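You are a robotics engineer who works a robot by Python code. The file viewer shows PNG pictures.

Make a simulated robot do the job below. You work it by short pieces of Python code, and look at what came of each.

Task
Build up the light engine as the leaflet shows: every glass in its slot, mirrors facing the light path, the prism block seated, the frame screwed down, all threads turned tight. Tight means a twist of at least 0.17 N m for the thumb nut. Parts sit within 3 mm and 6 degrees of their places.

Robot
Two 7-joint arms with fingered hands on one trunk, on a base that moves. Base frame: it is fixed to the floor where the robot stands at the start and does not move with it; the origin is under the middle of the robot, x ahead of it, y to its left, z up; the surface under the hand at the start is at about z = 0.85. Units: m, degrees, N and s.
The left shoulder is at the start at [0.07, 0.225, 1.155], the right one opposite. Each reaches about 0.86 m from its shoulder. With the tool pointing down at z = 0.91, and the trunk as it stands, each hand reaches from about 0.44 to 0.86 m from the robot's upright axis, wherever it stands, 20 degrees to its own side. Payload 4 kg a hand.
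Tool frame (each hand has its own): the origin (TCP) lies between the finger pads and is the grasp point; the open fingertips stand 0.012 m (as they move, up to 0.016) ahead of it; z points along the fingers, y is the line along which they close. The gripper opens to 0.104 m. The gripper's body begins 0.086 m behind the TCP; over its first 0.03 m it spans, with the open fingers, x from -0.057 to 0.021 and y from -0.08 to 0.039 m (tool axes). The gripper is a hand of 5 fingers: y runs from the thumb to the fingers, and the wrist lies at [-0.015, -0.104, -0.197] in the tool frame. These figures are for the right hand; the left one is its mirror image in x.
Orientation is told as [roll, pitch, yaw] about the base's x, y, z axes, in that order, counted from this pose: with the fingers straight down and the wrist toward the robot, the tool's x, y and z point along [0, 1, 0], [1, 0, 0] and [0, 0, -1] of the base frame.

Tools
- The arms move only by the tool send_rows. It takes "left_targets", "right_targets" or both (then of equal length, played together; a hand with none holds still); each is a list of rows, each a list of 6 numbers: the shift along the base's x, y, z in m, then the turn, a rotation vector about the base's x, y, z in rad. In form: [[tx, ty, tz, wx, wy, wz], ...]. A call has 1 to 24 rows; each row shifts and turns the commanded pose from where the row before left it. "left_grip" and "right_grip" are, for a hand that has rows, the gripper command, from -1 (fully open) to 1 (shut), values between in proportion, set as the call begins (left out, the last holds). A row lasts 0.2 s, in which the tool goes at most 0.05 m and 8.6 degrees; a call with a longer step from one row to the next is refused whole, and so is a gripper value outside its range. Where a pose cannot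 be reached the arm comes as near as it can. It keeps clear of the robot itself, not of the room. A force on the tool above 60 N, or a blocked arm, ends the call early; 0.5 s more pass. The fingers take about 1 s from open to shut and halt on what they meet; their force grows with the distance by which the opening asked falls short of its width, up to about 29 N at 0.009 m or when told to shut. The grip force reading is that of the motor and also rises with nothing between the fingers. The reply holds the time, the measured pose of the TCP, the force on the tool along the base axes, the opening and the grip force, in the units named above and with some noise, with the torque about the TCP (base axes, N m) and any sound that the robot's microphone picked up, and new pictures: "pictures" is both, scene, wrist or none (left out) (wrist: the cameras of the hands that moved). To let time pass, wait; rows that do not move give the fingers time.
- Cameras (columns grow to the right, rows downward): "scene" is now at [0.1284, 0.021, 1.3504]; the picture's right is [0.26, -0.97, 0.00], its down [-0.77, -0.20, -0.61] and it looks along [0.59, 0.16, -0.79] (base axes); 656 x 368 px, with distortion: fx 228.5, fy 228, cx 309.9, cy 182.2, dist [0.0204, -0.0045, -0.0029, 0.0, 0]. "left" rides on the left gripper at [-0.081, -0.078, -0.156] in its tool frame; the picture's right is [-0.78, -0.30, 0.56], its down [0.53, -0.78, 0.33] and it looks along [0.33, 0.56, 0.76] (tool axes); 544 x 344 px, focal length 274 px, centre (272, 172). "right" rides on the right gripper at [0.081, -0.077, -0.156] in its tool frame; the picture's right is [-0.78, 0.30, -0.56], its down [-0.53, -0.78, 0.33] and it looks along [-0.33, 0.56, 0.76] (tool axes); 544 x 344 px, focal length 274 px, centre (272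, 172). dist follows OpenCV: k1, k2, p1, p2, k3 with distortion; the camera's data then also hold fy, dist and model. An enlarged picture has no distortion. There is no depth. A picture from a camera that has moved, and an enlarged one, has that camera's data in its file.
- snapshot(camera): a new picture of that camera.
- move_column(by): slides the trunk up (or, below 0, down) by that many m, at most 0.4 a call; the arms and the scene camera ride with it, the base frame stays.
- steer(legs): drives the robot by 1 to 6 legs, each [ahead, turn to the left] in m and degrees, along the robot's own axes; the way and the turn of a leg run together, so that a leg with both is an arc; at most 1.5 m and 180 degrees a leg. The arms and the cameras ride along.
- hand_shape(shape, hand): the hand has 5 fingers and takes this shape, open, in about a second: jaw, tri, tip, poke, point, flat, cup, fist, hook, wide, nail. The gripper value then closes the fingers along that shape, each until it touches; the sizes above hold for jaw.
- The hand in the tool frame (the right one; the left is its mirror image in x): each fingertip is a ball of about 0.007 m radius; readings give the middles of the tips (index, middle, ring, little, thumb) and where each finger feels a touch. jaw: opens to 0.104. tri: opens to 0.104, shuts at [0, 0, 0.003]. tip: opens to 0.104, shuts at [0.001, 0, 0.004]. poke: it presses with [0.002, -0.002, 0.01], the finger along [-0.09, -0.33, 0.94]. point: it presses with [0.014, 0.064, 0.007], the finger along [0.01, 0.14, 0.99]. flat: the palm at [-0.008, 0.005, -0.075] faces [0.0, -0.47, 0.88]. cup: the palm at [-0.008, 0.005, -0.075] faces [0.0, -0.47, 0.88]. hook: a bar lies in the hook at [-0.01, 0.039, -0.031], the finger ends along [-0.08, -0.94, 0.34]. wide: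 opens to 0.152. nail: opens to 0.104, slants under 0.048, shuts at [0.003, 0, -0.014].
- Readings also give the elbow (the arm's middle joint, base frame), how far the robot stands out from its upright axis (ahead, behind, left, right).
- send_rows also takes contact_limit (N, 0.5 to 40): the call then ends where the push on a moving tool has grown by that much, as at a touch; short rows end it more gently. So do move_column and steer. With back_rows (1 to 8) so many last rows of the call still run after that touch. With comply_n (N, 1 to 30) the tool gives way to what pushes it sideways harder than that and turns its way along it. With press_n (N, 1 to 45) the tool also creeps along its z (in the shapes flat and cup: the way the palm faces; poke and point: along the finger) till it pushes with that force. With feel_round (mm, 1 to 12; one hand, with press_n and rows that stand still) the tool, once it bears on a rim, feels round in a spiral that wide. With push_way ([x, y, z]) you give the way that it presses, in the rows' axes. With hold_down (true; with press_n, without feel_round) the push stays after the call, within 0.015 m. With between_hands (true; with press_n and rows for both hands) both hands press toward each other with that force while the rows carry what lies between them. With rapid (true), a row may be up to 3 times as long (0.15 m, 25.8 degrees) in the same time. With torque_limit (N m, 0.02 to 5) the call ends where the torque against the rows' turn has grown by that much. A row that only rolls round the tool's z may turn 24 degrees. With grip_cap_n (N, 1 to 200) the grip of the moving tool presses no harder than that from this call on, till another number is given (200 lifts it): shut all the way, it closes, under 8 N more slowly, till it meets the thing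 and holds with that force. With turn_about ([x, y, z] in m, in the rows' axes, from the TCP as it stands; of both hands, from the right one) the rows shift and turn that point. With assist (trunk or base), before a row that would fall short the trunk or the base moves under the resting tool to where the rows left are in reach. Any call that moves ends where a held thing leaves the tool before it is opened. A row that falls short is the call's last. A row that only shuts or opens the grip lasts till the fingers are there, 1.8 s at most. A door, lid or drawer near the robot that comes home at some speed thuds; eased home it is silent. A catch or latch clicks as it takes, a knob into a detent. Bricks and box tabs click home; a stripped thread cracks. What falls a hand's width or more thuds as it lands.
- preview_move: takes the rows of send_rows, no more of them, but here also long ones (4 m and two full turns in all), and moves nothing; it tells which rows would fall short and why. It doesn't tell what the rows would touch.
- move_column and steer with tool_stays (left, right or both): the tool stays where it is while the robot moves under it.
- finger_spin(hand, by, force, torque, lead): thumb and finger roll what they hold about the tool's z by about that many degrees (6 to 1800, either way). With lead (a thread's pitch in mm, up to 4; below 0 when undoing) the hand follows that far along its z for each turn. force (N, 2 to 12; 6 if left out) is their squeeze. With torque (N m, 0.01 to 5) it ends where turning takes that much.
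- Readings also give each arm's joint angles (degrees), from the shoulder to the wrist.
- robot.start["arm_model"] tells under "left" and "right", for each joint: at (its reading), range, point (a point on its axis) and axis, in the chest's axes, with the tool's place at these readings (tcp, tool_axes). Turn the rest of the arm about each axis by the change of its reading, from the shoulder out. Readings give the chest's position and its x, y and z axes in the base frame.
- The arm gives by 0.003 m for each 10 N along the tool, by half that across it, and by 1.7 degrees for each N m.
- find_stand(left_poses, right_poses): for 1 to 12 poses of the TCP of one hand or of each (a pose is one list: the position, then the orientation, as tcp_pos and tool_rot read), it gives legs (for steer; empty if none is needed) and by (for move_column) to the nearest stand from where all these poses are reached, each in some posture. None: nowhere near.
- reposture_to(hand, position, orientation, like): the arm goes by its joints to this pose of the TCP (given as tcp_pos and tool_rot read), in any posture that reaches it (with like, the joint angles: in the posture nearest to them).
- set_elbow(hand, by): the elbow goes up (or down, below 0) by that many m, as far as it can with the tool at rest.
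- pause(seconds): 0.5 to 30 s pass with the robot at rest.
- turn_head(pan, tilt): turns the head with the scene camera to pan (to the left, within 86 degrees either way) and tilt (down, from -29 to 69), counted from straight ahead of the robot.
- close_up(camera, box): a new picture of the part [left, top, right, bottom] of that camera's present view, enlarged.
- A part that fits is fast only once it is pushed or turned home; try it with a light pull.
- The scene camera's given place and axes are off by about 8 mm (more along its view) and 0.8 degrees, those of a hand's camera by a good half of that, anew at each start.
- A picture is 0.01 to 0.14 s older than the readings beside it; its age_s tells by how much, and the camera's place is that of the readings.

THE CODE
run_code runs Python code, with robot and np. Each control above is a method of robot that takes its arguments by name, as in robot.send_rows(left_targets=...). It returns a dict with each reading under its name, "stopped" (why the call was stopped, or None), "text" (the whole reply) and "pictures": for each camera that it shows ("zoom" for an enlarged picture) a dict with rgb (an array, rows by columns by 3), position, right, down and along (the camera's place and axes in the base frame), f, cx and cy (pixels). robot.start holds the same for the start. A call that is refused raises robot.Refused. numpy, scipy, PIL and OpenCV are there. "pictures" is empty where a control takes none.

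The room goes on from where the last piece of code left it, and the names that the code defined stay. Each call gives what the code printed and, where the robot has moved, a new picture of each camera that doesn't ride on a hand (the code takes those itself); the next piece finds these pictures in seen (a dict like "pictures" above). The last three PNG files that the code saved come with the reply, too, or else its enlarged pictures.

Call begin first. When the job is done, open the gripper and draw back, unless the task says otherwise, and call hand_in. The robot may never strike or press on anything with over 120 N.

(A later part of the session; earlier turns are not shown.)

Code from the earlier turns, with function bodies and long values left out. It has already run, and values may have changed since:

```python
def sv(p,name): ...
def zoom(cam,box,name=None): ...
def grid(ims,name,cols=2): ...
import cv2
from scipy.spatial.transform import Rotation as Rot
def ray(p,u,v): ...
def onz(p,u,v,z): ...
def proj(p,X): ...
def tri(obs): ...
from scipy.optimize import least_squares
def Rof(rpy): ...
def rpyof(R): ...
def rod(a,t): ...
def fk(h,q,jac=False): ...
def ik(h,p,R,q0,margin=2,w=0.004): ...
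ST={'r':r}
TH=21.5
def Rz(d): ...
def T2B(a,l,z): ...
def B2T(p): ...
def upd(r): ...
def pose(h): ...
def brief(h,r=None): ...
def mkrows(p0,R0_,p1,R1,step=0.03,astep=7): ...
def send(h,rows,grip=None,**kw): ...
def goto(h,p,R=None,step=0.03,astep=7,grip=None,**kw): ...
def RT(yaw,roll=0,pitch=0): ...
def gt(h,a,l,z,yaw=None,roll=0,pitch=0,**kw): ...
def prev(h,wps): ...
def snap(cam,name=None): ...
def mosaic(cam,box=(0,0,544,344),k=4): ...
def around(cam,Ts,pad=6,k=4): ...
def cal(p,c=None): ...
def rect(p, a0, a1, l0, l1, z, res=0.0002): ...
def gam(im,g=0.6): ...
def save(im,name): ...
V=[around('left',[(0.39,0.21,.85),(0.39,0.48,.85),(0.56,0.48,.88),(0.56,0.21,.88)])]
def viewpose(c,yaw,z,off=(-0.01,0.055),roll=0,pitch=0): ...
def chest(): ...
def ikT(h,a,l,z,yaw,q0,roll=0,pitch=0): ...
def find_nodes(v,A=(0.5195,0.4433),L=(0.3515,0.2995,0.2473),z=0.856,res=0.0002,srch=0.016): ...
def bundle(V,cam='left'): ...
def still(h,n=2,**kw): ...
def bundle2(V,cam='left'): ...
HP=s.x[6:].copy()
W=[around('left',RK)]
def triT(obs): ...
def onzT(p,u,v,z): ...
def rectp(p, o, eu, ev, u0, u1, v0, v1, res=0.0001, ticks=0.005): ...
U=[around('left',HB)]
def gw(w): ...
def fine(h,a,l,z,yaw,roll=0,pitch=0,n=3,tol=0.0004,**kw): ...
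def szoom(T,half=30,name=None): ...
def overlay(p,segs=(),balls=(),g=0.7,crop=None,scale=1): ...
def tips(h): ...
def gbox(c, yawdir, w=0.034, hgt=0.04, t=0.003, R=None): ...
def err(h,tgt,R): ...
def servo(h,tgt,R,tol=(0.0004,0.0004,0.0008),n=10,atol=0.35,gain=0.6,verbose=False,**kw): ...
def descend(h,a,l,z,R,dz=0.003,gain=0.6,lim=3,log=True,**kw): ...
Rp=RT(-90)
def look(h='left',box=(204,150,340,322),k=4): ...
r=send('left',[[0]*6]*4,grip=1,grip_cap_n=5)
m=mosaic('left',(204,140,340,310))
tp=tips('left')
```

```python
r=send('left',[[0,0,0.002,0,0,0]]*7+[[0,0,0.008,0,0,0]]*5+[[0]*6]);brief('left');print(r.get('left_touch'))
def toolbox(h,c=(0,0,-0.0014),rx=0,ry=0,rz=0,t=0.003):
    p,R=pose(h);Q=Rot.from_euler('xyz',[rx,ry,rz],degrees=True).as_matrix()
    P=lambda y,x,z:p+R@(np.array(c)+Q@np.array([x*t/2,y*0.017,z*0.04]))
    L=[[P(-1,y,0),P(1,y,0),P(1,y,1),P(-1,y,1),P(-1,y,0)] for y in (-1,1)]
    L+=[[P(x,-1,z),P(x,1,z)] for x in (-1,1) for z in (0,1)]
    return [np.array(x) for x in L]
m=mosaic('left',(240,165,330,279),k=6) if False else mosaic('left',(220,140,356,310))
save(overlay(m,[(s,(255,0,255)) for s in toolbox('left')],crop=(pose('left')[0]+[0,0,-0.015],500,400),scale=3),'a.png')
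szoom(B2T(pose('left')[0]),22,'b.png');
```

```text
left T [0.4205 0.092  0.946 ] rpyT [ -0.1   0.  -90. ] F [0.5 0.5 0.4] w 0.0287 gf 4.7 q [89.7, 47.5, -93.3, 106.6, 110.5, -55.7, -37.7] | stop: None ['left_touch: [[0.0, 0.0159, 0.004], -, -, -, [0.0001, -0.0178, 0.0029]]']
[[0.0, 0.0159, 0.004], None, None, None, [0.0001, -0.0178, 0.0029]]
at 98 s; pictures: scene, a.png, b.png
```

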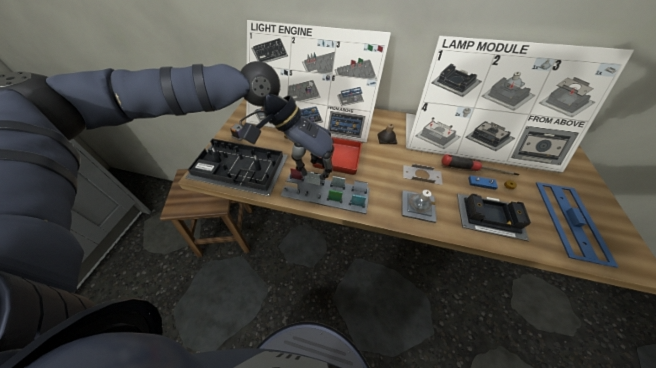

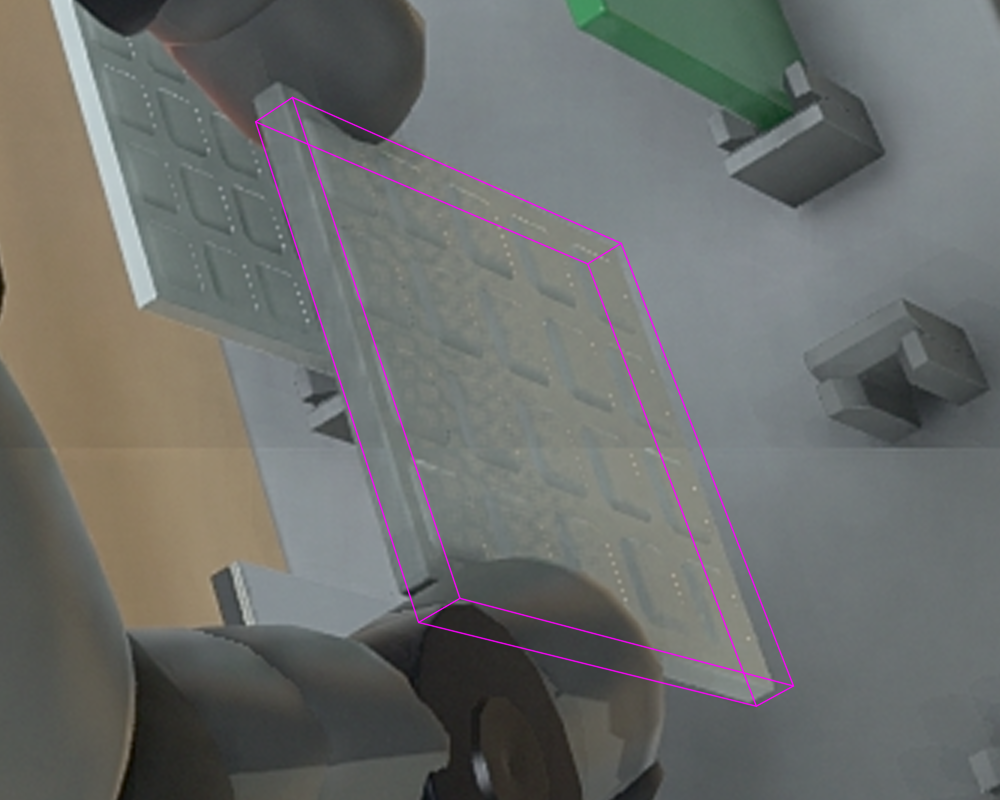

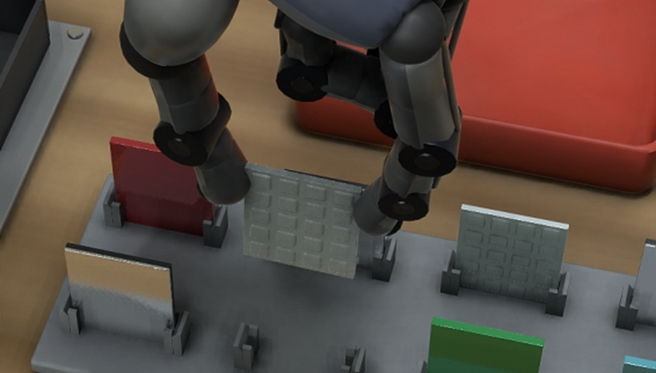

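```python
from scipy.ndimage import map_coordinates,gaussian_filter1d
def H2T(da,dl,dz=0,hp=None):
    hp=HP if hp is None else hp
    return hp[:3]+Rz(np.degrees(hp[3]))@np.array([da,dl,dz])
HL=[((0.038,0.15),(0.038,-0.052)),((-0.038,0.052),(-0.038,-0.052))]+[((0.038,l),(-0.038,l)) for l in (0.052,0,-0.052)]+[((-0.038,0),(-0.066,0))]
def samp(p,X):
    uv=proj(p,X)-0.5;im=p['rgb']
    ok=(uv[:,0]>=0)&(uv[:,0]<im.shape[1]-1)&(uv[:,1]>=0)&(uv[:,1]<im.shape[0]-1)
    return np.stack([map_coordinates(im[...,c],[uv[:,1],uv[:,0]],order=1,output=np.float32) for c in range(3)],1),ok
def locate(v,hp0=None,verbose=True):
    q=cal(v);hp=np.array(HP if hp0 is None else hp0);obs=[]
    off=np.arange(-0.005,0.00501,0.0001)
    for (p0,p1) in HL:
        p0=np.array(p0);p1=np.array(p1);Ln=np.linalg.norm(p1-p0);d=(p1-p0)/Ln;nrm=np.array([-d[1],d[0]])
        for s in np.arange(0.006,Ln-0.005,0.002):
            c=p0+d*s
            Xh=np.c_[c+off[:,None]*nrm,np.zeros(len(off))]
            X=(Xh@Rz(np.degrees(hp[3])).T+hp[:3])@Rz(TH).T
            col,ok=samp(q,X)
            if not ok.all(): continue
            g=gaussian_filter1d(col.mean(1),1);i=g.argmax()
            if i<14 or i>len(g)-15: continue
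            b1,b2=g[i-14],g[i+14]
            bg=max(b1,b2)
            if g[i]<1.6*bg or g[i]-bg<25 or abs(b1-b2)>0.35*bg+3: continue
            w=np.clip(g[i-14:i+15]-(bg+g[i])/2,0,None)
            if not 11<=(w>0).sum()<=19: continue
            o=(w*off[i-14:i+15]).sum()/w.sum()
            Xo=(Rz(np.degrees(hp[3]))@np.r_[c+o*nrm,0]+hp[:3])
            obs.append((Xo,c,nrm))
    cam=B2T(q['position'])
    Xo=np.array([o[0] for o in obs]);C=np.array([o[1] for o in obs]);N=np.array([o[2] for o in obs])
    def f(x):
        Xi=cam+(Xo-cam)*((x[2]-cam[2])/(Xo[:,2]-cam[2]))[:,None]
        Y=((Xi-x[:3])@Rz(np.degrees(x[3])))[:,:2]
        return np.r_[((Y-C)*N).sum(1)*1000,(x[:3]-HP[:3])/np.array([.002,.002,.0005])*0.3,(x[3]-HP[3])/0.005*0.3]
    s=least_squares(f,hp,x_scale=0.001,loss='soft_l1',f_scale=0.15)
    if verbose: print('housing offset mm',((s.x[:3]-HP[:3])*1000).round(2),'deg %.2f'%np.degrees(s.x[3]-HP[3]),'n',(np.abs(N[:,0])>.5).sum(),(np.abs(N[:,1])>.5).sum(),'rms %.2f'%np.sqrt(np.mean(s.fun[:-4]**2)))
    return s.x
def camtool(v):
    # tool pose implied by the picture's own camera data
    Rc=np.array([v['right'],v['down'],v['along']]).T
    return np.array(v['position'])-Rc@MOUNT[v['cam']][0],Rc@MOUNT[v['cam']][1]
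MOUNT={}
def mountof(vs):
    ts=[];Rs=[]
    for v in vs:
        Rc=np.array([v['right'],v['down'],v['along']]).T;p,R=v['tcp']
        ts.append(Rc.T@(np.array(v['position'])-p));Rs.append(Rc.T@R)
    return np.median(ts,0),Rot.from_matrix(np.array(Rs)).mean().as_matrix(),np.std(ts,0)
MOUNT['left']=mountof(V[8:]+W+U);print(MOUNT['left'])
def gpts(x,pr,Y):
    p,R=pr;Q=Rot.from_euler('xyz',x[3:6],degrees=True).as_matrix()
    return p+(x[:3]+np.atleast_2d(Y)@Q.T)@R.T
def gsegs(x,pr,t=0.003):
    P=lambda y,xx,z:[xx*t/2,y*0.017,z*0.04]
    L=[[P(-1,-1,0),P(1,-1,0),P(1,-1,1),P(-1,-1,1),P(-1,-1,0)],[P(-1,1,1),P(-1,1,0),P(1,1,0),P(1,-1,0)],[P(-1,1,0),P(-1,-1,0)],[P(-1,1,1),P(-1,-1,1)]]
    return [gpts(x,pr,l) for l in L]
G0=np.array([0,0.0003,-0.0014,0,0,0])
def fitglass(v,x0=None,t=0.003,rng=(10,6,4,3),verbose=True):
    q=cal(v);pr=camtool(v);x=np.array(G0 if x0 is None else x0,float);im=v['rgb'].astype(np.float32)
    E=[((-t/2,-0.016,0.04),(-t/2,0.016,0.04)),((-t/2,0.017,0.014),(-t/2,0.017,0.039)),((t/2,-0.013,0),(t/2,0.012,0)),((-t/2,-0.013,0),(-t/2,0.016,0)),((t/2,-0.017,0.031),(t/2,-0.017,0.039)),((-t/2,0.017,0),(t/2,0.017,0))]
    for R_ in rng:
        obs=[]
        for e0,e1 in E:
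            e0=np.array(e0);e1=np.array(e1);n=max(2,int(np.linalg.norm(e1-e0)/0.002))
            a,b=proj(q,gpts(x,pr,[e0,e1]));d=(b-a)/np.linalg.norm(b-a);nr=np.array([-d[1],d[0]])
            for s in (np.arange(n)+.5)/n:
                Y=e0+(e1-e0)*s;c=proj(q,gpts(x,pr,Y))[0]
                o=np.arange(-R_-2,R_+2.01,0.25)
                P=c-0.5+o[:,None,None]*nr+np.arange(-3,3.1)[None,:,None]*d
                pf=np.stack([map_coordinates(im[...,k],[P[...,1],P[...,0]],order=1).mean(1) for k in range(3)],1)
                g=np.linalg.norm(gaussian_filter1d(pf,3,axis=0,order=1),axis=1)*np.exp(-(o/R_)**2/2)
                g[:8]=0;g[-8:]=0;i=g.argmax()
                if g[i]>0.6: obs.append((Y,c+o[i]*nr,nr))
        Ys=np.array([o[0] for o in obs]);Cs=np.array([o[1] for o in obs]);Ns=np.array([o[2] for o in obs])
        f=lambda x:np.r_[((proj(q,gpts(x,pr,Ys))-Cs)*Ns).sum(1),(x-G0)/np.array([.0007,.001,.0007,2,4,2])*0.7]
        s=least_squares(f,x,x_scale=[.001]*3+[1]*3,loss='cauchy',f_scale=1.0);x=s.x
    if verbose: print('glass in tool mm',(x[:3]*1000).round(2),'deg',x[3:].round(1),'bottom',(gpts(x,(np.zeros(3),np.eye(3)),[0,0,0.04])[0]*1000).round(2),'n',len(obs),'med %.2f'%np.median(np.abs(s.fun[:-6])))
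    return x
SL=dict(S1=(0.038,0.136,0),S2=(0.038,0.112,0),S3=(0.038,0.088,0),red=(0.038,0.052,-45),green=(0.038,0,-45),M2=(0.038,-0.052,-45),M1=(-0.038,0.052,-45),M3=(-0.038,-0.052,45))
def slotsegs(name,hp,z=0.0175):
    da,dl,ang=SL[name]; ang={0:0,-45:45,45:-45}[ang]
    c=H2T(da,dl,z,hp);R=Rz(ang+np.degrees(hp[3]))
    return [np.array([Rz(TH)@(c+R@np.array([x*0.0175,y*0.0019,0])) for x,y in ((-1,-1),(1,-1),(1,1),(-1,1),(-1,-1))])]
gt('left',0.42,0.10,0.975,-90);s1=H2T(*SL['S1'][:2]);gt('left',s1[0],s1[1],0.975,0)
gt('left',s1[0],s1[1],0.925,0,step=0.015);still('left');brief('left')
m=mosaic('left',(220,100,490,340));hp=locate(m);gx=fitglass(m,t=0.002)
save(overlay(m,[(s,(255,0,255)) for s in gsegs(gx,camtool(m),0.002)]+[(s,(0,255,0)) for n in ('S1','S2','S3','red') for s in slotsegs(n,hp)],crop=(pose('left')[0]+[0,0,-0.035],700,500),scale=3),'a.png')
```

```text
(array([-0.0011, -0.0358, -0.1895]), array([[-0.7761, -0.2958,  0.5569],
       [ 0.5346, -0.7771,  0.3322],
       [ 0.3345,  0.5555,  0.7613]]), array([0.0007, 0.0006, 0.0007]))
left T [0.5114 0.432  0.9259] rpyT [ 0.  -0.2  0. ] F [-1.  -0.8  0.1] w 0.0283 gf 5.7 q [86.9, 77.9, -93.0, 99.3, 71.3, -50.4, 28.7] | stop: None ['left_touch: [[0.0005, 0.0161, 0.0034], -, -, -, [0.0015, -0.0178, 0.0031]]']
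housing offset mm [ 0.07 -0.82 -1.43] deg -0.07 n 86 43 rms 0.02
glass in tool mm [ 0.63 -0.02 -3.22] deg [0.9 1.  0.9] bottom [ 1.32 -0.67 36.77] n 60 med 0.26
at 104 s; pictures: scene, a.png
```

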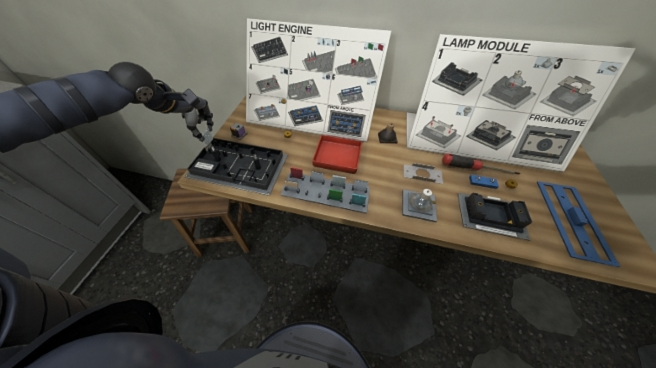

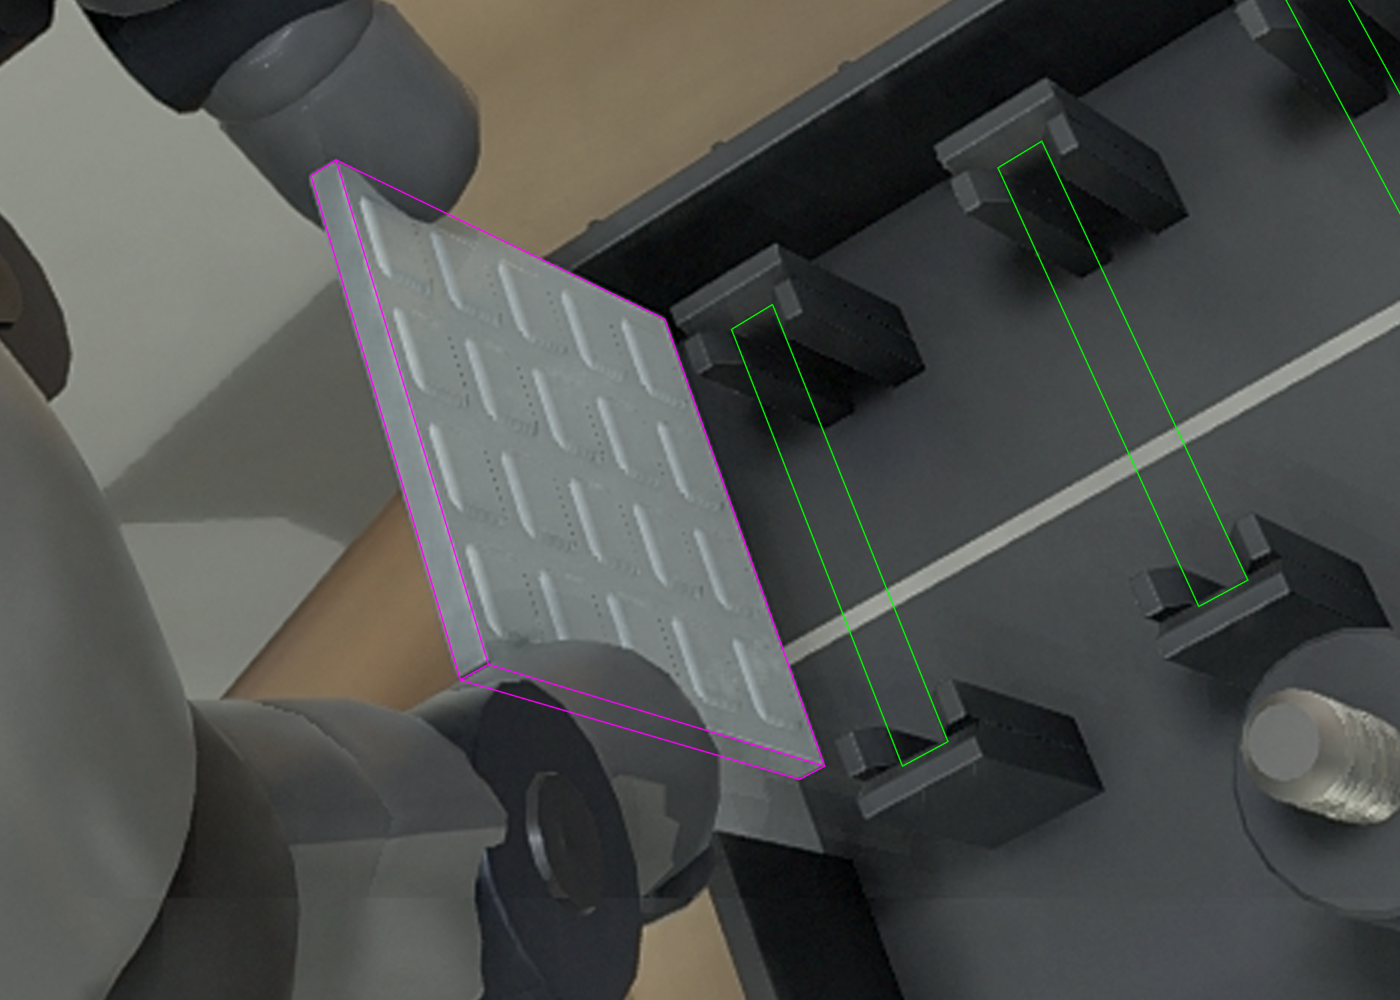

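```python
def truepose(v,hp):
    p,R=camtool(v);pT=B2T(p)
    Rh=Rz(np.degrees(hp[3]));Rn=Rz(np.degrees(HP[3]))
    return HP[:3]+Rn@(Rh.T@(pT-hp[:3]))
cum=np.zeros(3)
for d in ([0,0,0],[0,0,0],[0,-0.001,0],[0,-0.001,0],[0,0.001,0],[0.001,0,0],[0,0,-0.001],[0,0,-0.001],[-0.001,0,0],[0,0,0]):
    r=send('left',[list(Rz(TH)@np.array(d))+[0,0,0],[0]*6]);cum+=d
    v=mosaic('left',(330,110,466,282));h_=locate(v,verbose=False)
    o=np.array([s1[0],s1[1],0.925])
    print((cum*1000).round(1),'read',((B2T(r['left_tcp_pos'])-o)*1000).round(1),'pic',((B2T(camtool(v)[0])-o)*1000).round(1),'vis',((truepose(v,h_)-o)*1000).round(1),r['left_tool_rot'])
save(v['rgb'],'a.png')
```

```text
[0. 0. 0.] read [-0.3  0.5  0.9] pic [-1.6 -0.1 -0.8] vis [-1.3  0.7 -0.8] [0.0, -0.2, 21.5]
[0. 0. 0.] read [-0.2  0.6  1. ] pic [-1.6 -0.1 -0.8] vis [-1.2  0.8 -0.8] [0.0, -0.2, 21.5]
[ 0. -1.  0.] read [-0.4 -0.7  0.4] pic [-1.  -0.1  1.2] vis [-1.7 -0.2  1.2] [0.0, -0.2, 21.5]
[ 0. -2.  0.] read [-1.1 -1.5  1.1] pic [-1.1 -1.9  0.9] vis [-2.2 -1.6  0.9] [0.0, -0.2, 21.5]
[ 0. -1.  0.] read [-1.8 -0.   0.2] pic [-1.1 -0.5 -0. ] vis [-1.4 -0.2 -0. ] [0.0, -0.2, 21.5]
[ 1. -1.  0.] read [-1.7 -0.2  0.1] pic [-1.  -0.6  0. ] vis [-1.2 -0.2  0. ] [0.0, -0.2, 21.5]
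[ 1. -1. -1.] read [ 0.3 -0.3 -2.2] pic [ 0.2  0.1 -2. ] vis [ 0.2 -0.  -2. ] [0.0, -0.2, 21.5]
[ 1. -1. -2.] read [-0.7 -1.  -2.1] pic [ 0.1  1.4 -0.7] vis [-1.2 -0.3 -0.7] [0.0, -0.2, 21.5]
[ 0. -1. -2.] read [-1.3 -1.2 -2.4] pic [-0.5  1.  -0.9] vis [-1.7 -0.5 -1. ] [0.0, -0.2, 21.5]
[ 0. -1. -2.] read [-1.4 -1.3 -2.5] pic [-1.5 -0.6 -2.1] vis [-1.4 -0.4 -2.1] [0.0, -0.2, 21.5]
at 109 s; pictures: scene, a.png
```

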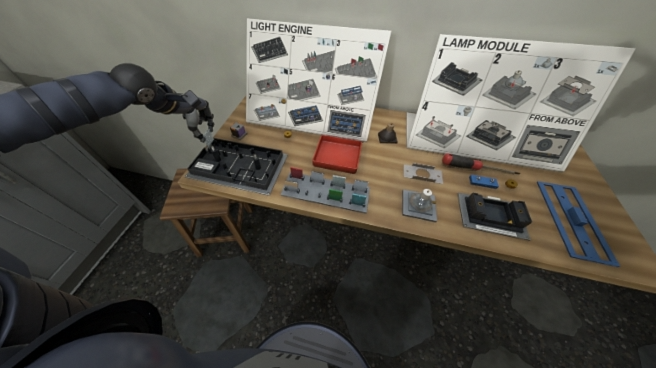

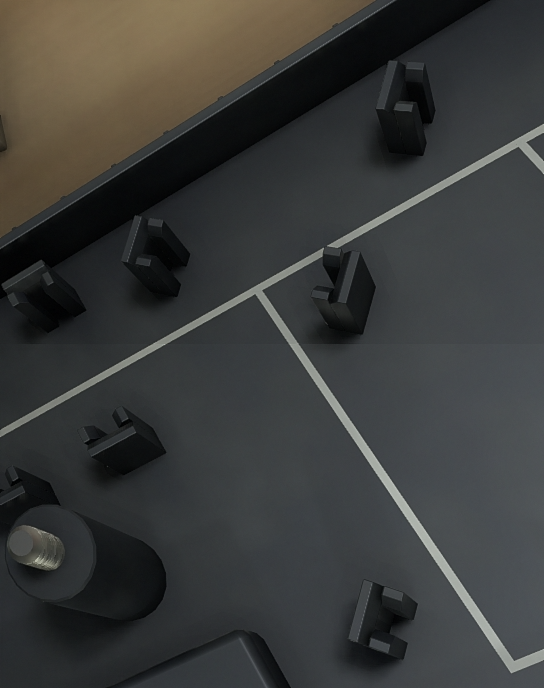

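```python
def hpose(v,verbose=False,z0=0.0):
    """returns a copy of the picture whose camera pose is solved from the housing's lines (housing fixed at HP)"""
    q=cal(v);obs=[];hp=HP
    off=np.arange(-0.005,0.00501,0.0001);RH=Rz(np.degrees(hp[3]))
    for (p0,p1) in HL:
        p0=np.array(p0);p1=np.array(p1);Ln=np.linalg.norm(p1-p0);d=(p1-p0)/Ln;nrm=np.array([-d[1],d[0]])
        for s in np.arange(0.006,Ln-0.005,0.002):
            c=p0+d*s
            X=(np.c_[c+off[:,None]*nrm,np.zeros(len(off))]@RH.T+hp[:3])@Rz(TH).T
            col,ok=samp(q,X)
            if not ok.all(): continue
            g=gaussian_filter1d(col.mean(1),1);i=g.argmax()
            if i<14 or i>len(g)-15: continue
            b1,b2=g[i-14],g[i+14];bg=max(b1,b2)
            if g[i]<1.6*bg or g[i]-bg<25 or abs(b1-b2)>0.35*bg+3: continue
            w=np.clip(g[i-14:i+15]-(bg+g[i])/2,0,None)
            if not 11<=(w>0).sum()<=19: continue
            o=(w*off[i-14:i+15]).sum()/w.sum()
            obs.append((Rz(TH)@(RH@np.r_[c+o*nrm,0]+hp[:3])-q['position'],c,nrm))
    D=np.array([o[0] for o in obs]);C=np.array([o[1] for o in obs]);N=np.array([o[2] for o in obs])
    def f(x):
        cam=q['position']+x[:3];Dr=D@Rot.from_rotvec(x[3:]).as_matrix().T
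        Xi=B2T(cam+Dr*((hp[2]-cam[2])/Dr[:,2])[:,None])
        Y=((Xi-hp[:3])@RH)[:,:2]
        return np.r_[((Y-C)*N).sum(1)*1000,x[:3]/0.001*0.08,x[3:]/0.002*0.08]
    s=least_squares(f,np.zeros(6),x_scale=0.001,loss='cauchy',f_scale=0.3)
    s=least_squares(f,s.x,x_scale=0.001,loss='cauchy',f_scale=0.12)
    x=s.x;Q=Rot.from_rotvec(x[3:]).as_matrix();w=dict(v)
    for k in ('right','down','along'): w[k]=Q@np.array(v[k])
    w['position']=q['position']+x[:3]+Q@(np.array(v['position'])-q['position'])
    if verbose: print('cam corr mm',(B2T(x[:3])*1000).round(2),'deg',np.degrees(B2T(x[3:])).round(2),'n',(np.abs(N[:,0])>.5).sum(),(np.abs(N[:,1])>.5).sum(),'med %.3f'%np.median(np.abs(s.fun[:-6])))
    return w
LP=[H2T(a,l) for a in (0.04,-0.04) for l in (0.06,-0.055)]
for d in ([0,0,0],[0,-0.001,0],[0,0.001,0],[0.001,0,0],[0,0,-0.001],[0,0,0.001],[0.0005,0.0005,0],[0,0,0]):
    r=send('left',[list(Rz(TH)@np.array(d))+[0,0,0],[0]*6]);cum+=d
    v=hpose(mosaic('left',(310,60,544,300),k=4),True)
    print((cum*1000).round(1),'read',((B2T(r['left_tcp_pos'])-o)*1000).round(1),'vis',((B2T(camtool(v)[0])-o)*1000).round(2),rpyof(Rz(-TH)@camtool(v)[1]).round(2))
save(v['rgb'],'a.png')
```

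```text
cam corr mm [-0.96  0.88 -0.08] deg [-0.16 -0.23 -0.03] n 109 62 med 0.009
[ 0. -1. -2.] read [-1.4 -1.2 -2.4] vis [-1.75 -0.2  -2.04] [-0.02 -0.28  0.  ]
cam corr mm [-1.13  0.86  0.11] deg [-0.13 -0.14  0.09] n 111 62 med 0.009
[ 0. -2. -2.] read [-1.7 -1.7 -2.3] vis [-2.08 -1.38 -2.1 ] [-0.02 -0.26 -0.02]
cam corr mm [-0.86  0.09  0.1 ] deg [-0.12 -0.1  -0.04] n 109 61 med 0.010
[ 0. -1. -2.] read [-0.1 -1.1 -2.4] vis [-2.45 -0.56 -2.37] [-0.01 -0.28 -0.  ]
cam corr mm [-1.83  0.17  0.25] deg [-0.11 -0.06 -0.04] n 110 60 med 0.009
[ 1. -1. -2.] read [ 0.3 -1.2 -2.8] vis [-1.36 -0.1  -2.59] [-0.03 -0.25 -0.01]
cam corr mm [-1.81  0.13  0.19] deg [-0.1  -0.06 -0.03] n 110 60 med 0.010
[ 1. -1. -3.] read [ 0.3 -1.2 -2.8] vis [-1.35 -0.15 -2.61] [-0.01 -0.26 -0.  ]
cam corr mm [-1.25  1.2   0.05] deg [-0.12 -0.13  0.07] n 112 61 med 0.010
[ 1. -1. -2.] read [ 0.5 -1.1 -2.3] vis [-1.19 -0.12 -2.17] [-0.01 -0.23 -0.01]
cam corr mm [-0.82  0.88 -0.92] deg [-0.04 -0.13  0.06] n 110 60 med 0.010
[ 1.5 -0.5 -2. ] read [ 2.   0.1 -2.6] vis [-0.26  0.16 -1.96] [-0.03 -0.23 -0.02]
cam corr mm [-0.57  0.86 -1.01] deg [-0.05 -0.14  0.04] n 110 60 med 0.010
[ 1.5 -0.5 -2. ] read [ 2.1  0.2 -2.7] vis [ 0.    0.12 -2.16] [-0.03 -0.24 -0.02]
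at 113 s; pictures: scene, a.png
```

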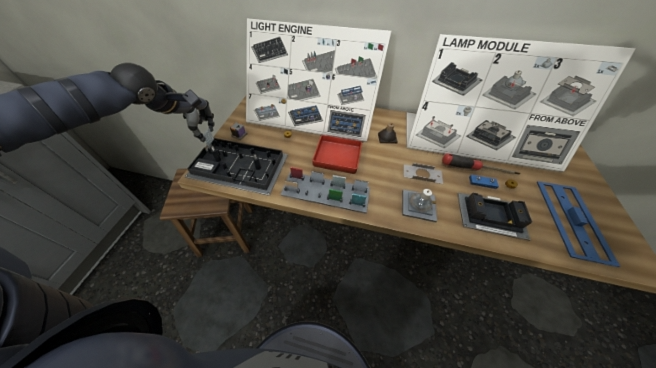

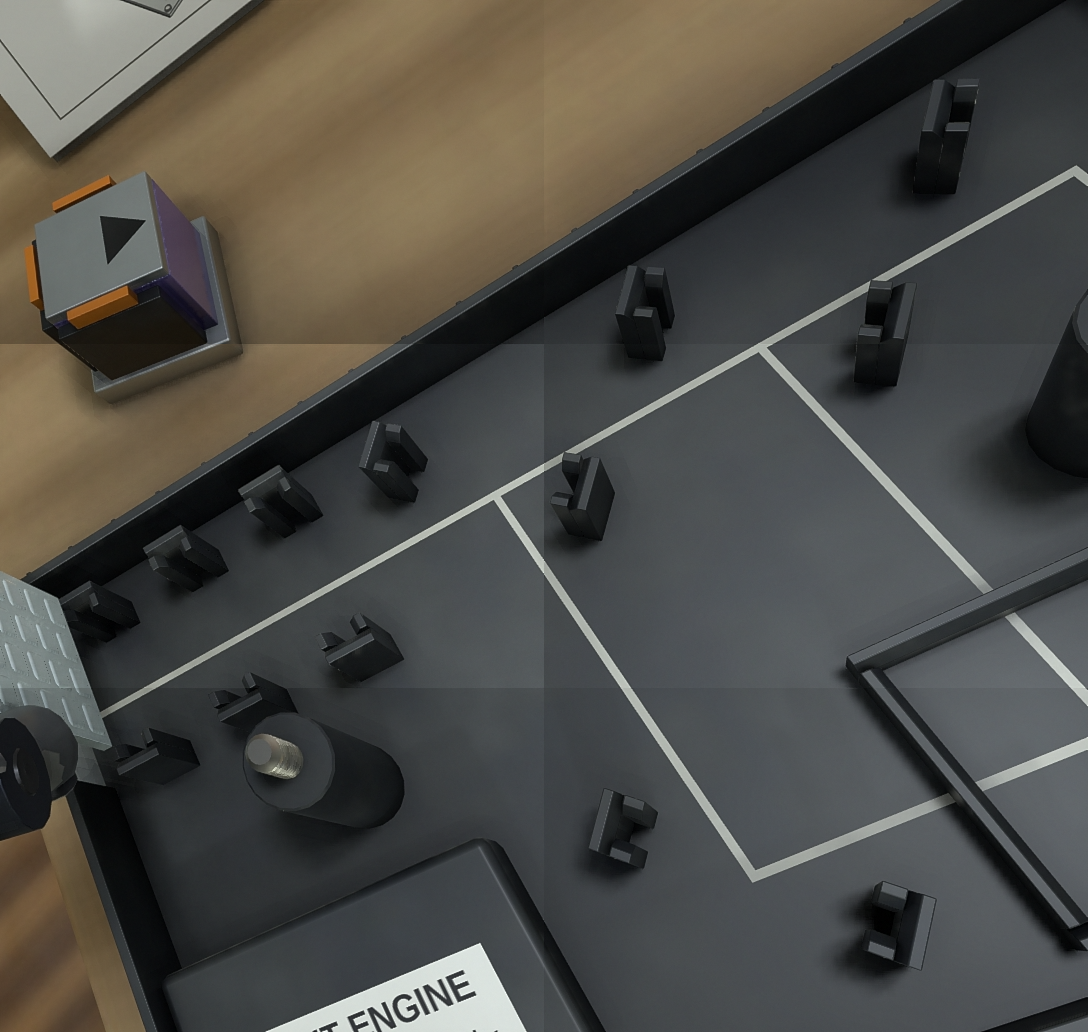

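```python
GS={}
def measure(name,t,box=(220,66,544,324),verbose=True):
    v=hpose(mosaic('left',box,k=4),verbose)
    gx=fitglass(v,GS.get('gx'),t=t,verbose=verbose);GS['gx']=gx;GS['v']=v
    pr=camtool(v)
    b=B2T(gpts(gx,pr,[0,0,0.04])[0]);Q=Rz(-TH)@pr[1]@Rot.from_euler('xyz',gx[3:],degrees=True).as_matrix()
    da,dl,ang=SL[name];ang={0:0,-45:45,45:-45}[ang]
    c=H2T(da,dl)
    best=None
    for k in (0,180):
        Qd=Rof([0,0,ang+k+np.degrees(HP[3])]);w=Rot.from_matrix(Qd@Q.T).as_rotvec()
        if best is None or np.linalg.norm(w)<np.linalg.norm(best): best=w
    e=(b-c);es=e@Rz(ang)
    print('%s bottom: along %.2f across %.2f height %.2f mm; rot err'%(name,*(es*1000)),np.degrees(best).round(1))
    return b,c,best,pr
def align(name,t,hgt=0.023,n=6,tol=0.00035,**kw):
    for i in range(n):
        b,c,w,pr=measure(name,t,verbose=(i==0),**kw)
        e=c+[0,0,hgt]-b
        if np.linalg.norm(e[:2])<tol and abs(e[2])<0.001 and np.degrees(np.linalg.norm(w))<0.7: return True
        tcp=B2T(pr[0]);wr=w if np.degrees(np.linalg.norm(w))>0.4 else w*0
        d=e+(Rot.from_rotvec(wr).as_matrix()-np.eye(3))@(tcp-b)
        k=int(np.ceil(max(np.linalg.norm(d)/0.004,np.degrees(np.linalg.norm(wr))/2,1)))
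        r=send('left',[np.r_[Rz(TH)@d,Rz(TH)@wr]/k]*k+[[0]*6]*2,contact_limit=3)
        if r['stopped']: print(r['stopped']);return False
    return False
def show(name,t,fn='a.png',scale=3):
    v=GS['v'];pr=camtool(v)
    save(overlay(v,[(s,(255,0,255)) for s in gsegs(GS['gx'],pr,t)]+[(s,(0,255,0)) for s in slotsegs(name,HP)],crop=(pr[0]+[0,0,-0.03],560,440),scale=scale),fn)
GS.clear()
print(align('S1',0.002));show('S1',0.002)
```

```text
cam corr mm [-0.54  0.84 -1.  ] deg [-0.04 -0.13  0.04] n 110 60 med 0.011
glass in tool mm [ 0.64  0.11 -2.89] deg [0.7 0.9 0.6] bottom [ 1.29 -0.39 37.1 ] n 59 med 0.21
S1 bottom: along -0.23 across 1.39 height 27.70 mm; rot err [-0.9 -0.5  0.4]
S1 bottom: along -0.34 across 0.59 height 23.54 mm; rot err [-0.3  0.3  0.1]
S1 bottom: along 0.03 across -0.51 height 23.45 mm; rot err [-0.3  0.3  0.1]
S1 bottom: along -0.28 across -0.22 height 23.07 mm; rot err [ 0.3 -0.1  0. ]
S1 bottom: along 0.31 across -1.03 height 22.90 mm; rot err [ 0.9 -0.2 -1.7]
S1 bottom: along 0.65 across -0.27 height 23.49 mm; rot err [ 0.1  0.1 -0.6]
False
at 119 s; pictures: scene, a.png
```

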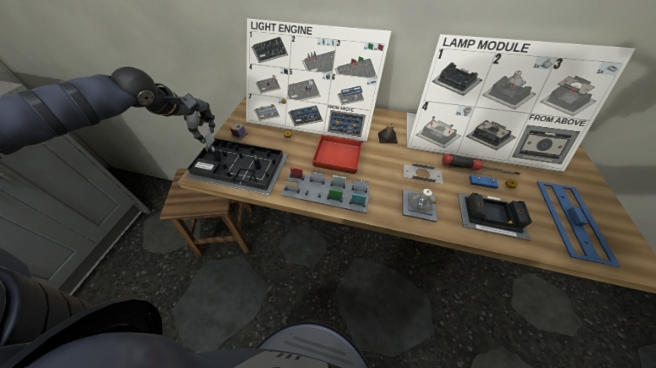

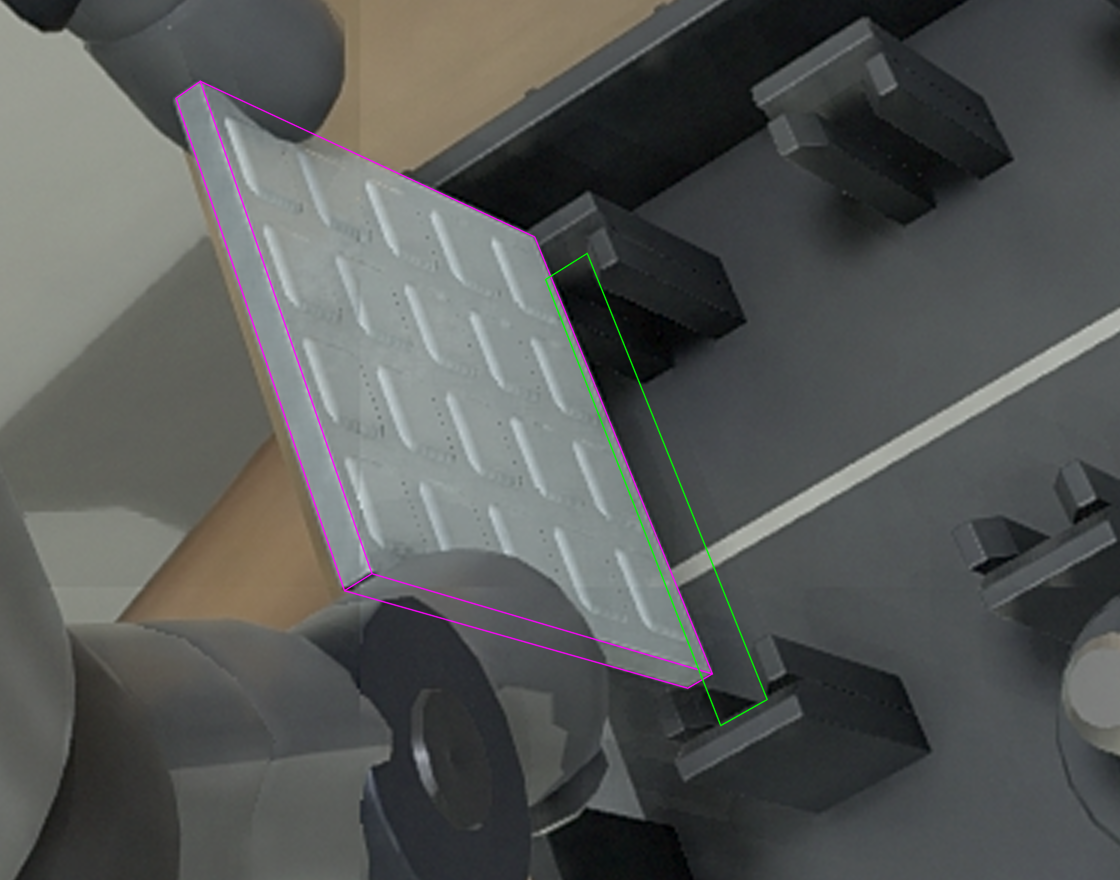

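```python
def mv(h,d,n=1,w=(0,0,0),tail=2,**kw):
    r=send(h,[np.r_[Rz(TH)@np.array(d,float),Rz(TH)@np.radians(w)]/n]*n+[[0]*6]*tail,**kw)
    print(' mv',np.round(np.array(d)*1000,1),'-> T',B2T(r[h+'_tcp_pos']),'F',B2T(r.get(h+'_mean force',r[h+'_ft_force'])).round(1),'w',r[h+'_grip_width'],'gf',r[h+'_finger_force'],r['stopped'] or '',[l for l in r['text'].split('\n') if 'sound' in l.lower() or 'heard' in l.lower() or 'micro' in l.lower()] or '')
    return r
mv('left',(-0.0004,0.0002,-0.009),6,contact_limit=2)
measure('S1',0.002);show('S1',0.002)
```

```text
mv [-0.4  0.2 -9. ] -> T [0.5114 0.4317 0.9077] F [ 0.4 -0.4 -0.7] w 0.0295 gf 5.2  
cam corr mm [-1.6   1.02 -0.87] deg [-0.09 -0.21 -0.06] n 104 60 med 0.012
glass in tool mm [ 0.67  0.35 -3.17] deg [-0.6 -1.6 -0.4] bottom [-0.46  0.78 36.81] n 60 med 0.30
S1 bottom: along -0.01 across 0.22 height 12.81 mm; rot err [1.7 1.3 1.3]
at 121 s; pictures: scene, a.png
```

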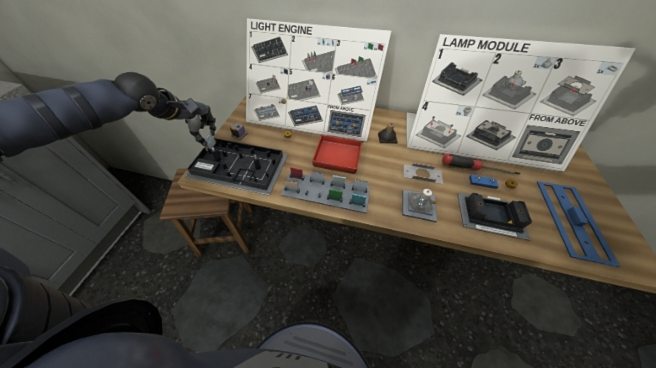

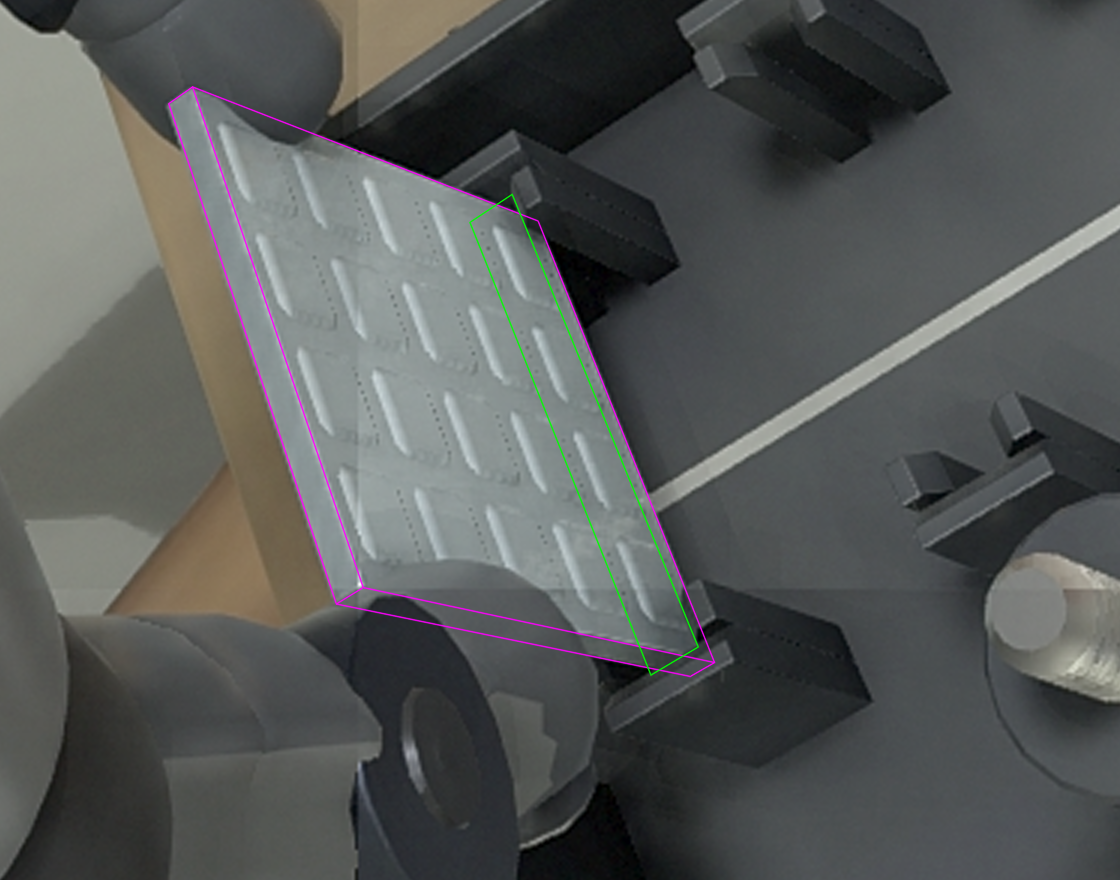

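```python
mv('left',(0.0007,-0.0008,-0.004),3,contact_limit=2.5)
mv('left',(0,0,-0.0085),6,contact_limit=2.5)
measure('S1',0.002);show('S1',0.002)
```

```text
mv [ 0.7 -0.8 -4. ] -> T [0.5118 0.4312 0.9047] F [ 0.2  0.2 -0.1] w 0.0294 gf 5.1  
 mv [ 0.   0.  -8.5] -> T [0.5132 0.4313 0.8949] F [-0.5  0.3 -0.2] w 0.0295 gf 5.5  
cam corr mm [-1.07  0.36  1.93] deg [-0.12 -0.22  0.05] n 100 58 med 0.010
glass in tool mm [ 0.09  0.51 -3.8 ] deg [ 2.6 -0.6 -1.8] bottom [-0.35 -1.26 36.16] n 55 med 0.49
S1 bottom: along -0.82 across -0.09 height 0.91 mm; rot err [ 0.6 -1.8 -0.1]
at 124 s; pictures: scene, a.png
```

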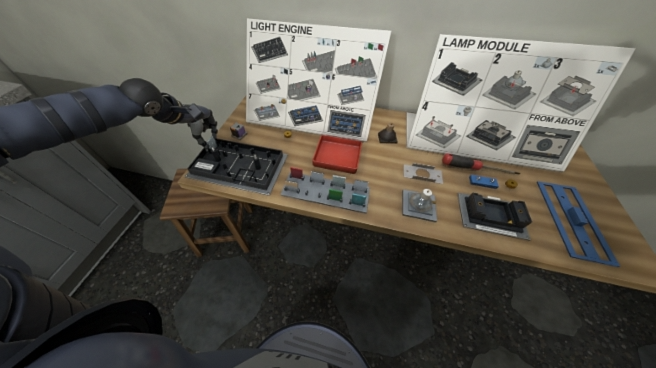

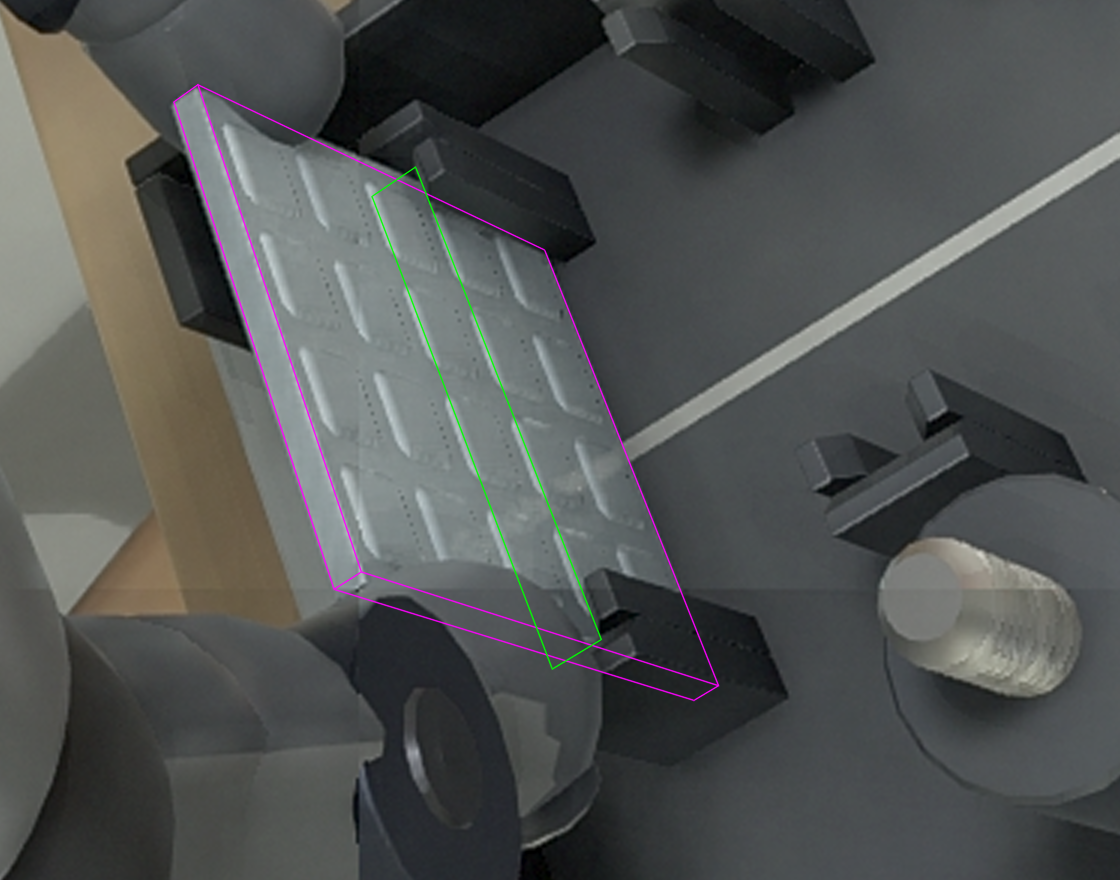

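```python
still('left',4,grip=gw(0.040));brief('left')
mv('left',(0,0,0.02),5,contact_limit=3)
mv('left',(0,0,0.025),2)
def check(names,fn='a.png',box=(220,66,544,324),scale=2,extra=()):
    v=hpose(mosaic('left',box),True);segs=[]
    for n in names:
        da,dl,ang=SL[n];ang={0:0,-45:45,45:-45}[ang]
        segs+=[(s,(255,0,255)) for s in gbox(H2T(da,dl,0.04),ang+np.degrees(HP[3]))]
    save(overlay(v,segs,crop=(T2B(*H2T(*SL[names[-1]][:2],0.02)),600,450),scale=scale),fn);return v
v=check(['S1'])
```

```text
left T [0.5132 0.4314 0.895 ] rpyT [ 0.2 -0.6 -1.9] F [-0.1  0.  -0.4] w 0.0395 gf 0.1 q [82.9, 77.2, -93.7, 97.7, 70.2, -45.0, 27.6] | stop: None []
 mv [ 0.  0. 20.] -> T [0.5116 0.4305 0.9161] F [ 0.2 -0.1 -0.3] w 0.0403 gf 0.1  
 mv [ 0.  0. 25.] -> T [0.5115 0.4307 0.9415] F [-0.1  0.5 -0. ] w 0.0403 gf 0.1  
cam corr mm [-1.73 -0.18 -0.11] deg [-0.18 -0.13 -0.01] n 108 63 med 0.012
at 128 s; pictures: scene, a.png
```

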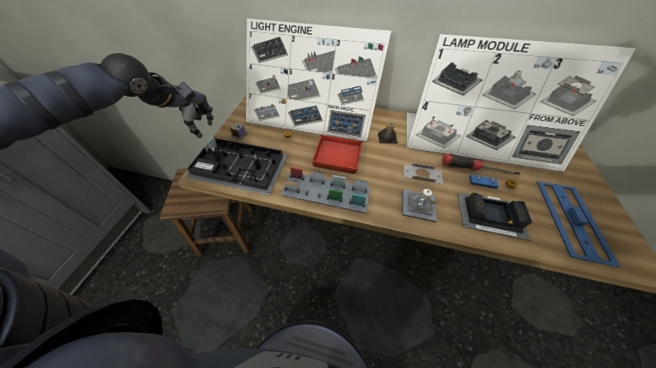

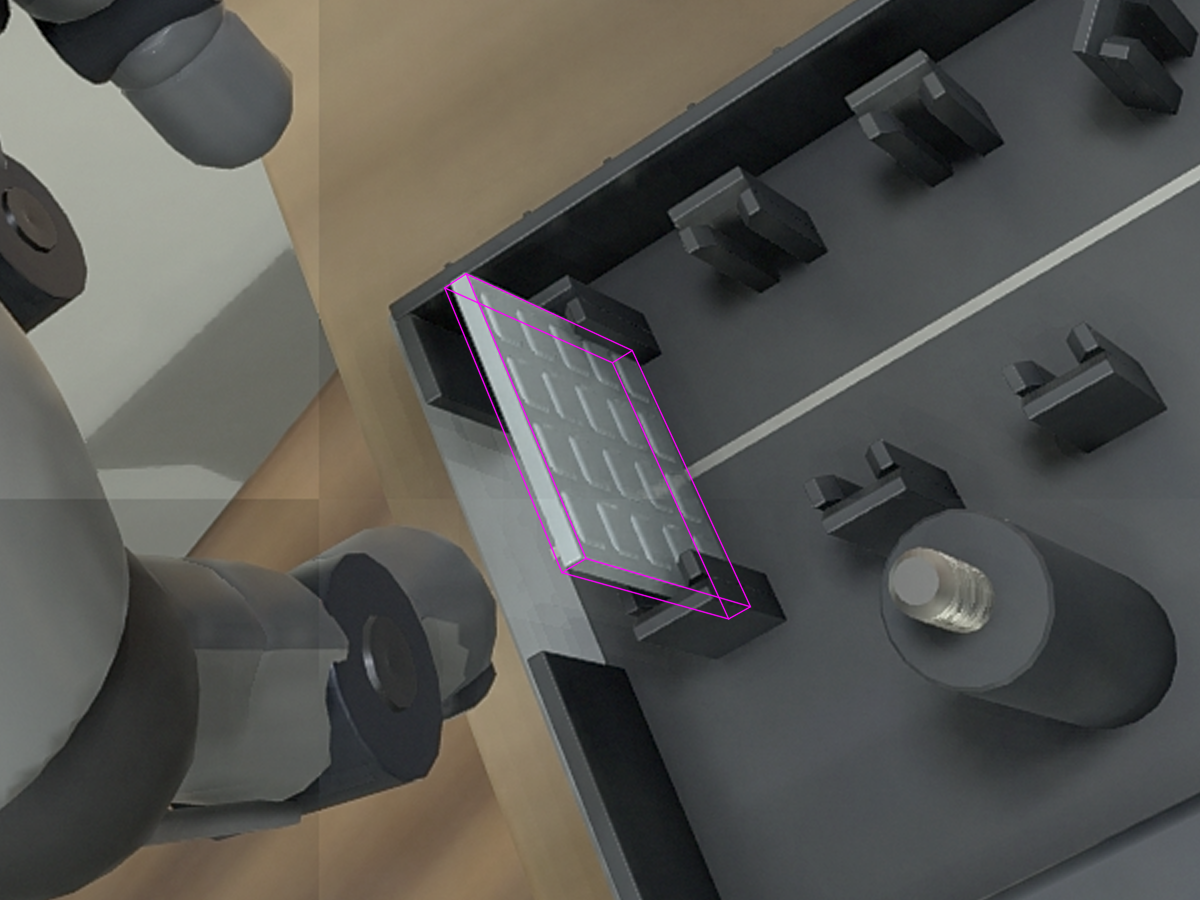

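```python
def fitbox(v,x0,E,sig,t=0.003,rng=(10,6,4,3),xs=None):
    q=cal(v);pr=camtool(v);x0=np.array(x0,float);x=x0.copy() if xs is None else np.array(xs,float);im=v['rgb'].astype(np.float32)
    for R_ in rng:
        obs=[]
        for e0,e1 in E:
            e0=np.array(e0);e1=np.array(e1);n=max(2,int(np.linalg.norm(e1-e0)/0.002))
            a,b=proj(q,gpts(x,pr,[e0,e1]));d=(b-a)/np.linalg.norm(b-a);nr=np.array([-d[1],d[0]])
            for s in (np.arange(n)+.5)/n:
                Y=e0+(e1-e0)*s;c=proj(q,gpts(x,pr,Y))[0]
                o=np.arange(-R_-2,R_+2.01,0.25)
                P=c-0.5+o[:,None,None]*nr+np.arange(-3,3.1)[None,:,None]*d
                pf=np.stack([map_coordinates(im[...,k],[P[...,1],P[...,0]],order=1).mean(1) for k in range(3)],1)
                g=np.linalg.norm(gaussian_filter1d(pf,3,axis=0,order=1),axis=1)*np.exp(-(o/R_)**2/2)
                g[:8]=0;g[-8:]=0;i=g.argmax()
                if g[i]>0.6: obs.append((Y,c+o[i]*nr,nr))
        Ys=np.array([o[0] for o in obs]);Cs=np.array([o[1] for o in obs]);Ns=np.array([o[2] for o in obs])
        f=lambda x:np.r_[((proj(q,gpts(x,pr,Ys))-Cs)*Ns).sum(1),(x-x0)/np.array(sig)*0.7]
        s=least_squares(f,x,x_scale=[.001]*3+[1]*3,loss='cauchy',f_scale=1.0);x=s.x
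    return x,len(obs),np.median(np.abs(s.fun[:-6]))
def rackfit(a,l,t,fn='a.png'):
    v=mosaic('left',(220,140,356,312));p,R=camtool(v)
    x0=np.r_[R.T@(T2B(a,l,0.894)-p),0,0,0]
    E=[((-t/2,-0.012,0.04),(-t/2,0.012,0.04)),((-t/2,0.017,0.002),(-t/2,0.017,0.026)),((t/2,-0.016,0),(t/2,0.016,0)),((-t/2,-0.016,0),(-t/2,0.016,0)),((t/2,-0.017,0.002),(t/2,-0.017,0.026)),((-t/2,0.017,0),(t/2,0.017,0)),((-t/2,-0.017,0),(t/2,-0.017,0))]
    x,n,md=fitbox(v,x0,E,[.001,.001,.0004,0.5,1.5,0.7],t,rng=(6,4,3))
    print('rack glass in tool mm',(x[:3]*1000).round(2),x[3:].round(1),'expected',(x0[:3]*1000).round(2),n,'%.2f'%md)
    tp=[p+R@np.array(k) for k in ST['r']['left_fingertips']]
    save(overlay(v,[(s,(255,0,255)) for s in gsegs(x,(p,R),t)],[(tp[0],0.007,(0,255,0))],crop=(T2B(a,l,0.885),420,340),scale=2),fn)
    return x,R
def hover(a,l,yaw,via=None):
    p=B2T(pose('left')[0])
    if p[2]<0.965: gt('left',p[0],p[1],0.975)
    for w in (via or []): gt('left',*w)
    gt('left',a,l,0.975,yaw,grip=gw(0.040));still('left')
    gt('left',a,l,0.93,yaw,step=0.015);still('left')
    gt('left',a,l,0.915,yaw,step=0.005,contact_limit=3);still('left');brief('left')
hover(0.465,0.0342,-90,via=[(0.48,0.25,0.975,-45)])
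x,R=rackfit(0.465,0.0342,0.002)
```

```text
left T [0.4661 0.0344 0.9138] rpyT [  0.1   0.1 -89.8] F [ 0.5  0.  -0.2] w 0.0403 gf 0.0 q [81.2, 34.6, -85.8, 93.2, 103.9, -58.6, -37.1] | stop: None []
rack glass in tool mm [-1.36  0.84 19.44] [-0.2  0.1  0.5] expected [-1.16  0.17 19.7 ] 72 0.23
at 137 s; pictures: scene, a.png
```

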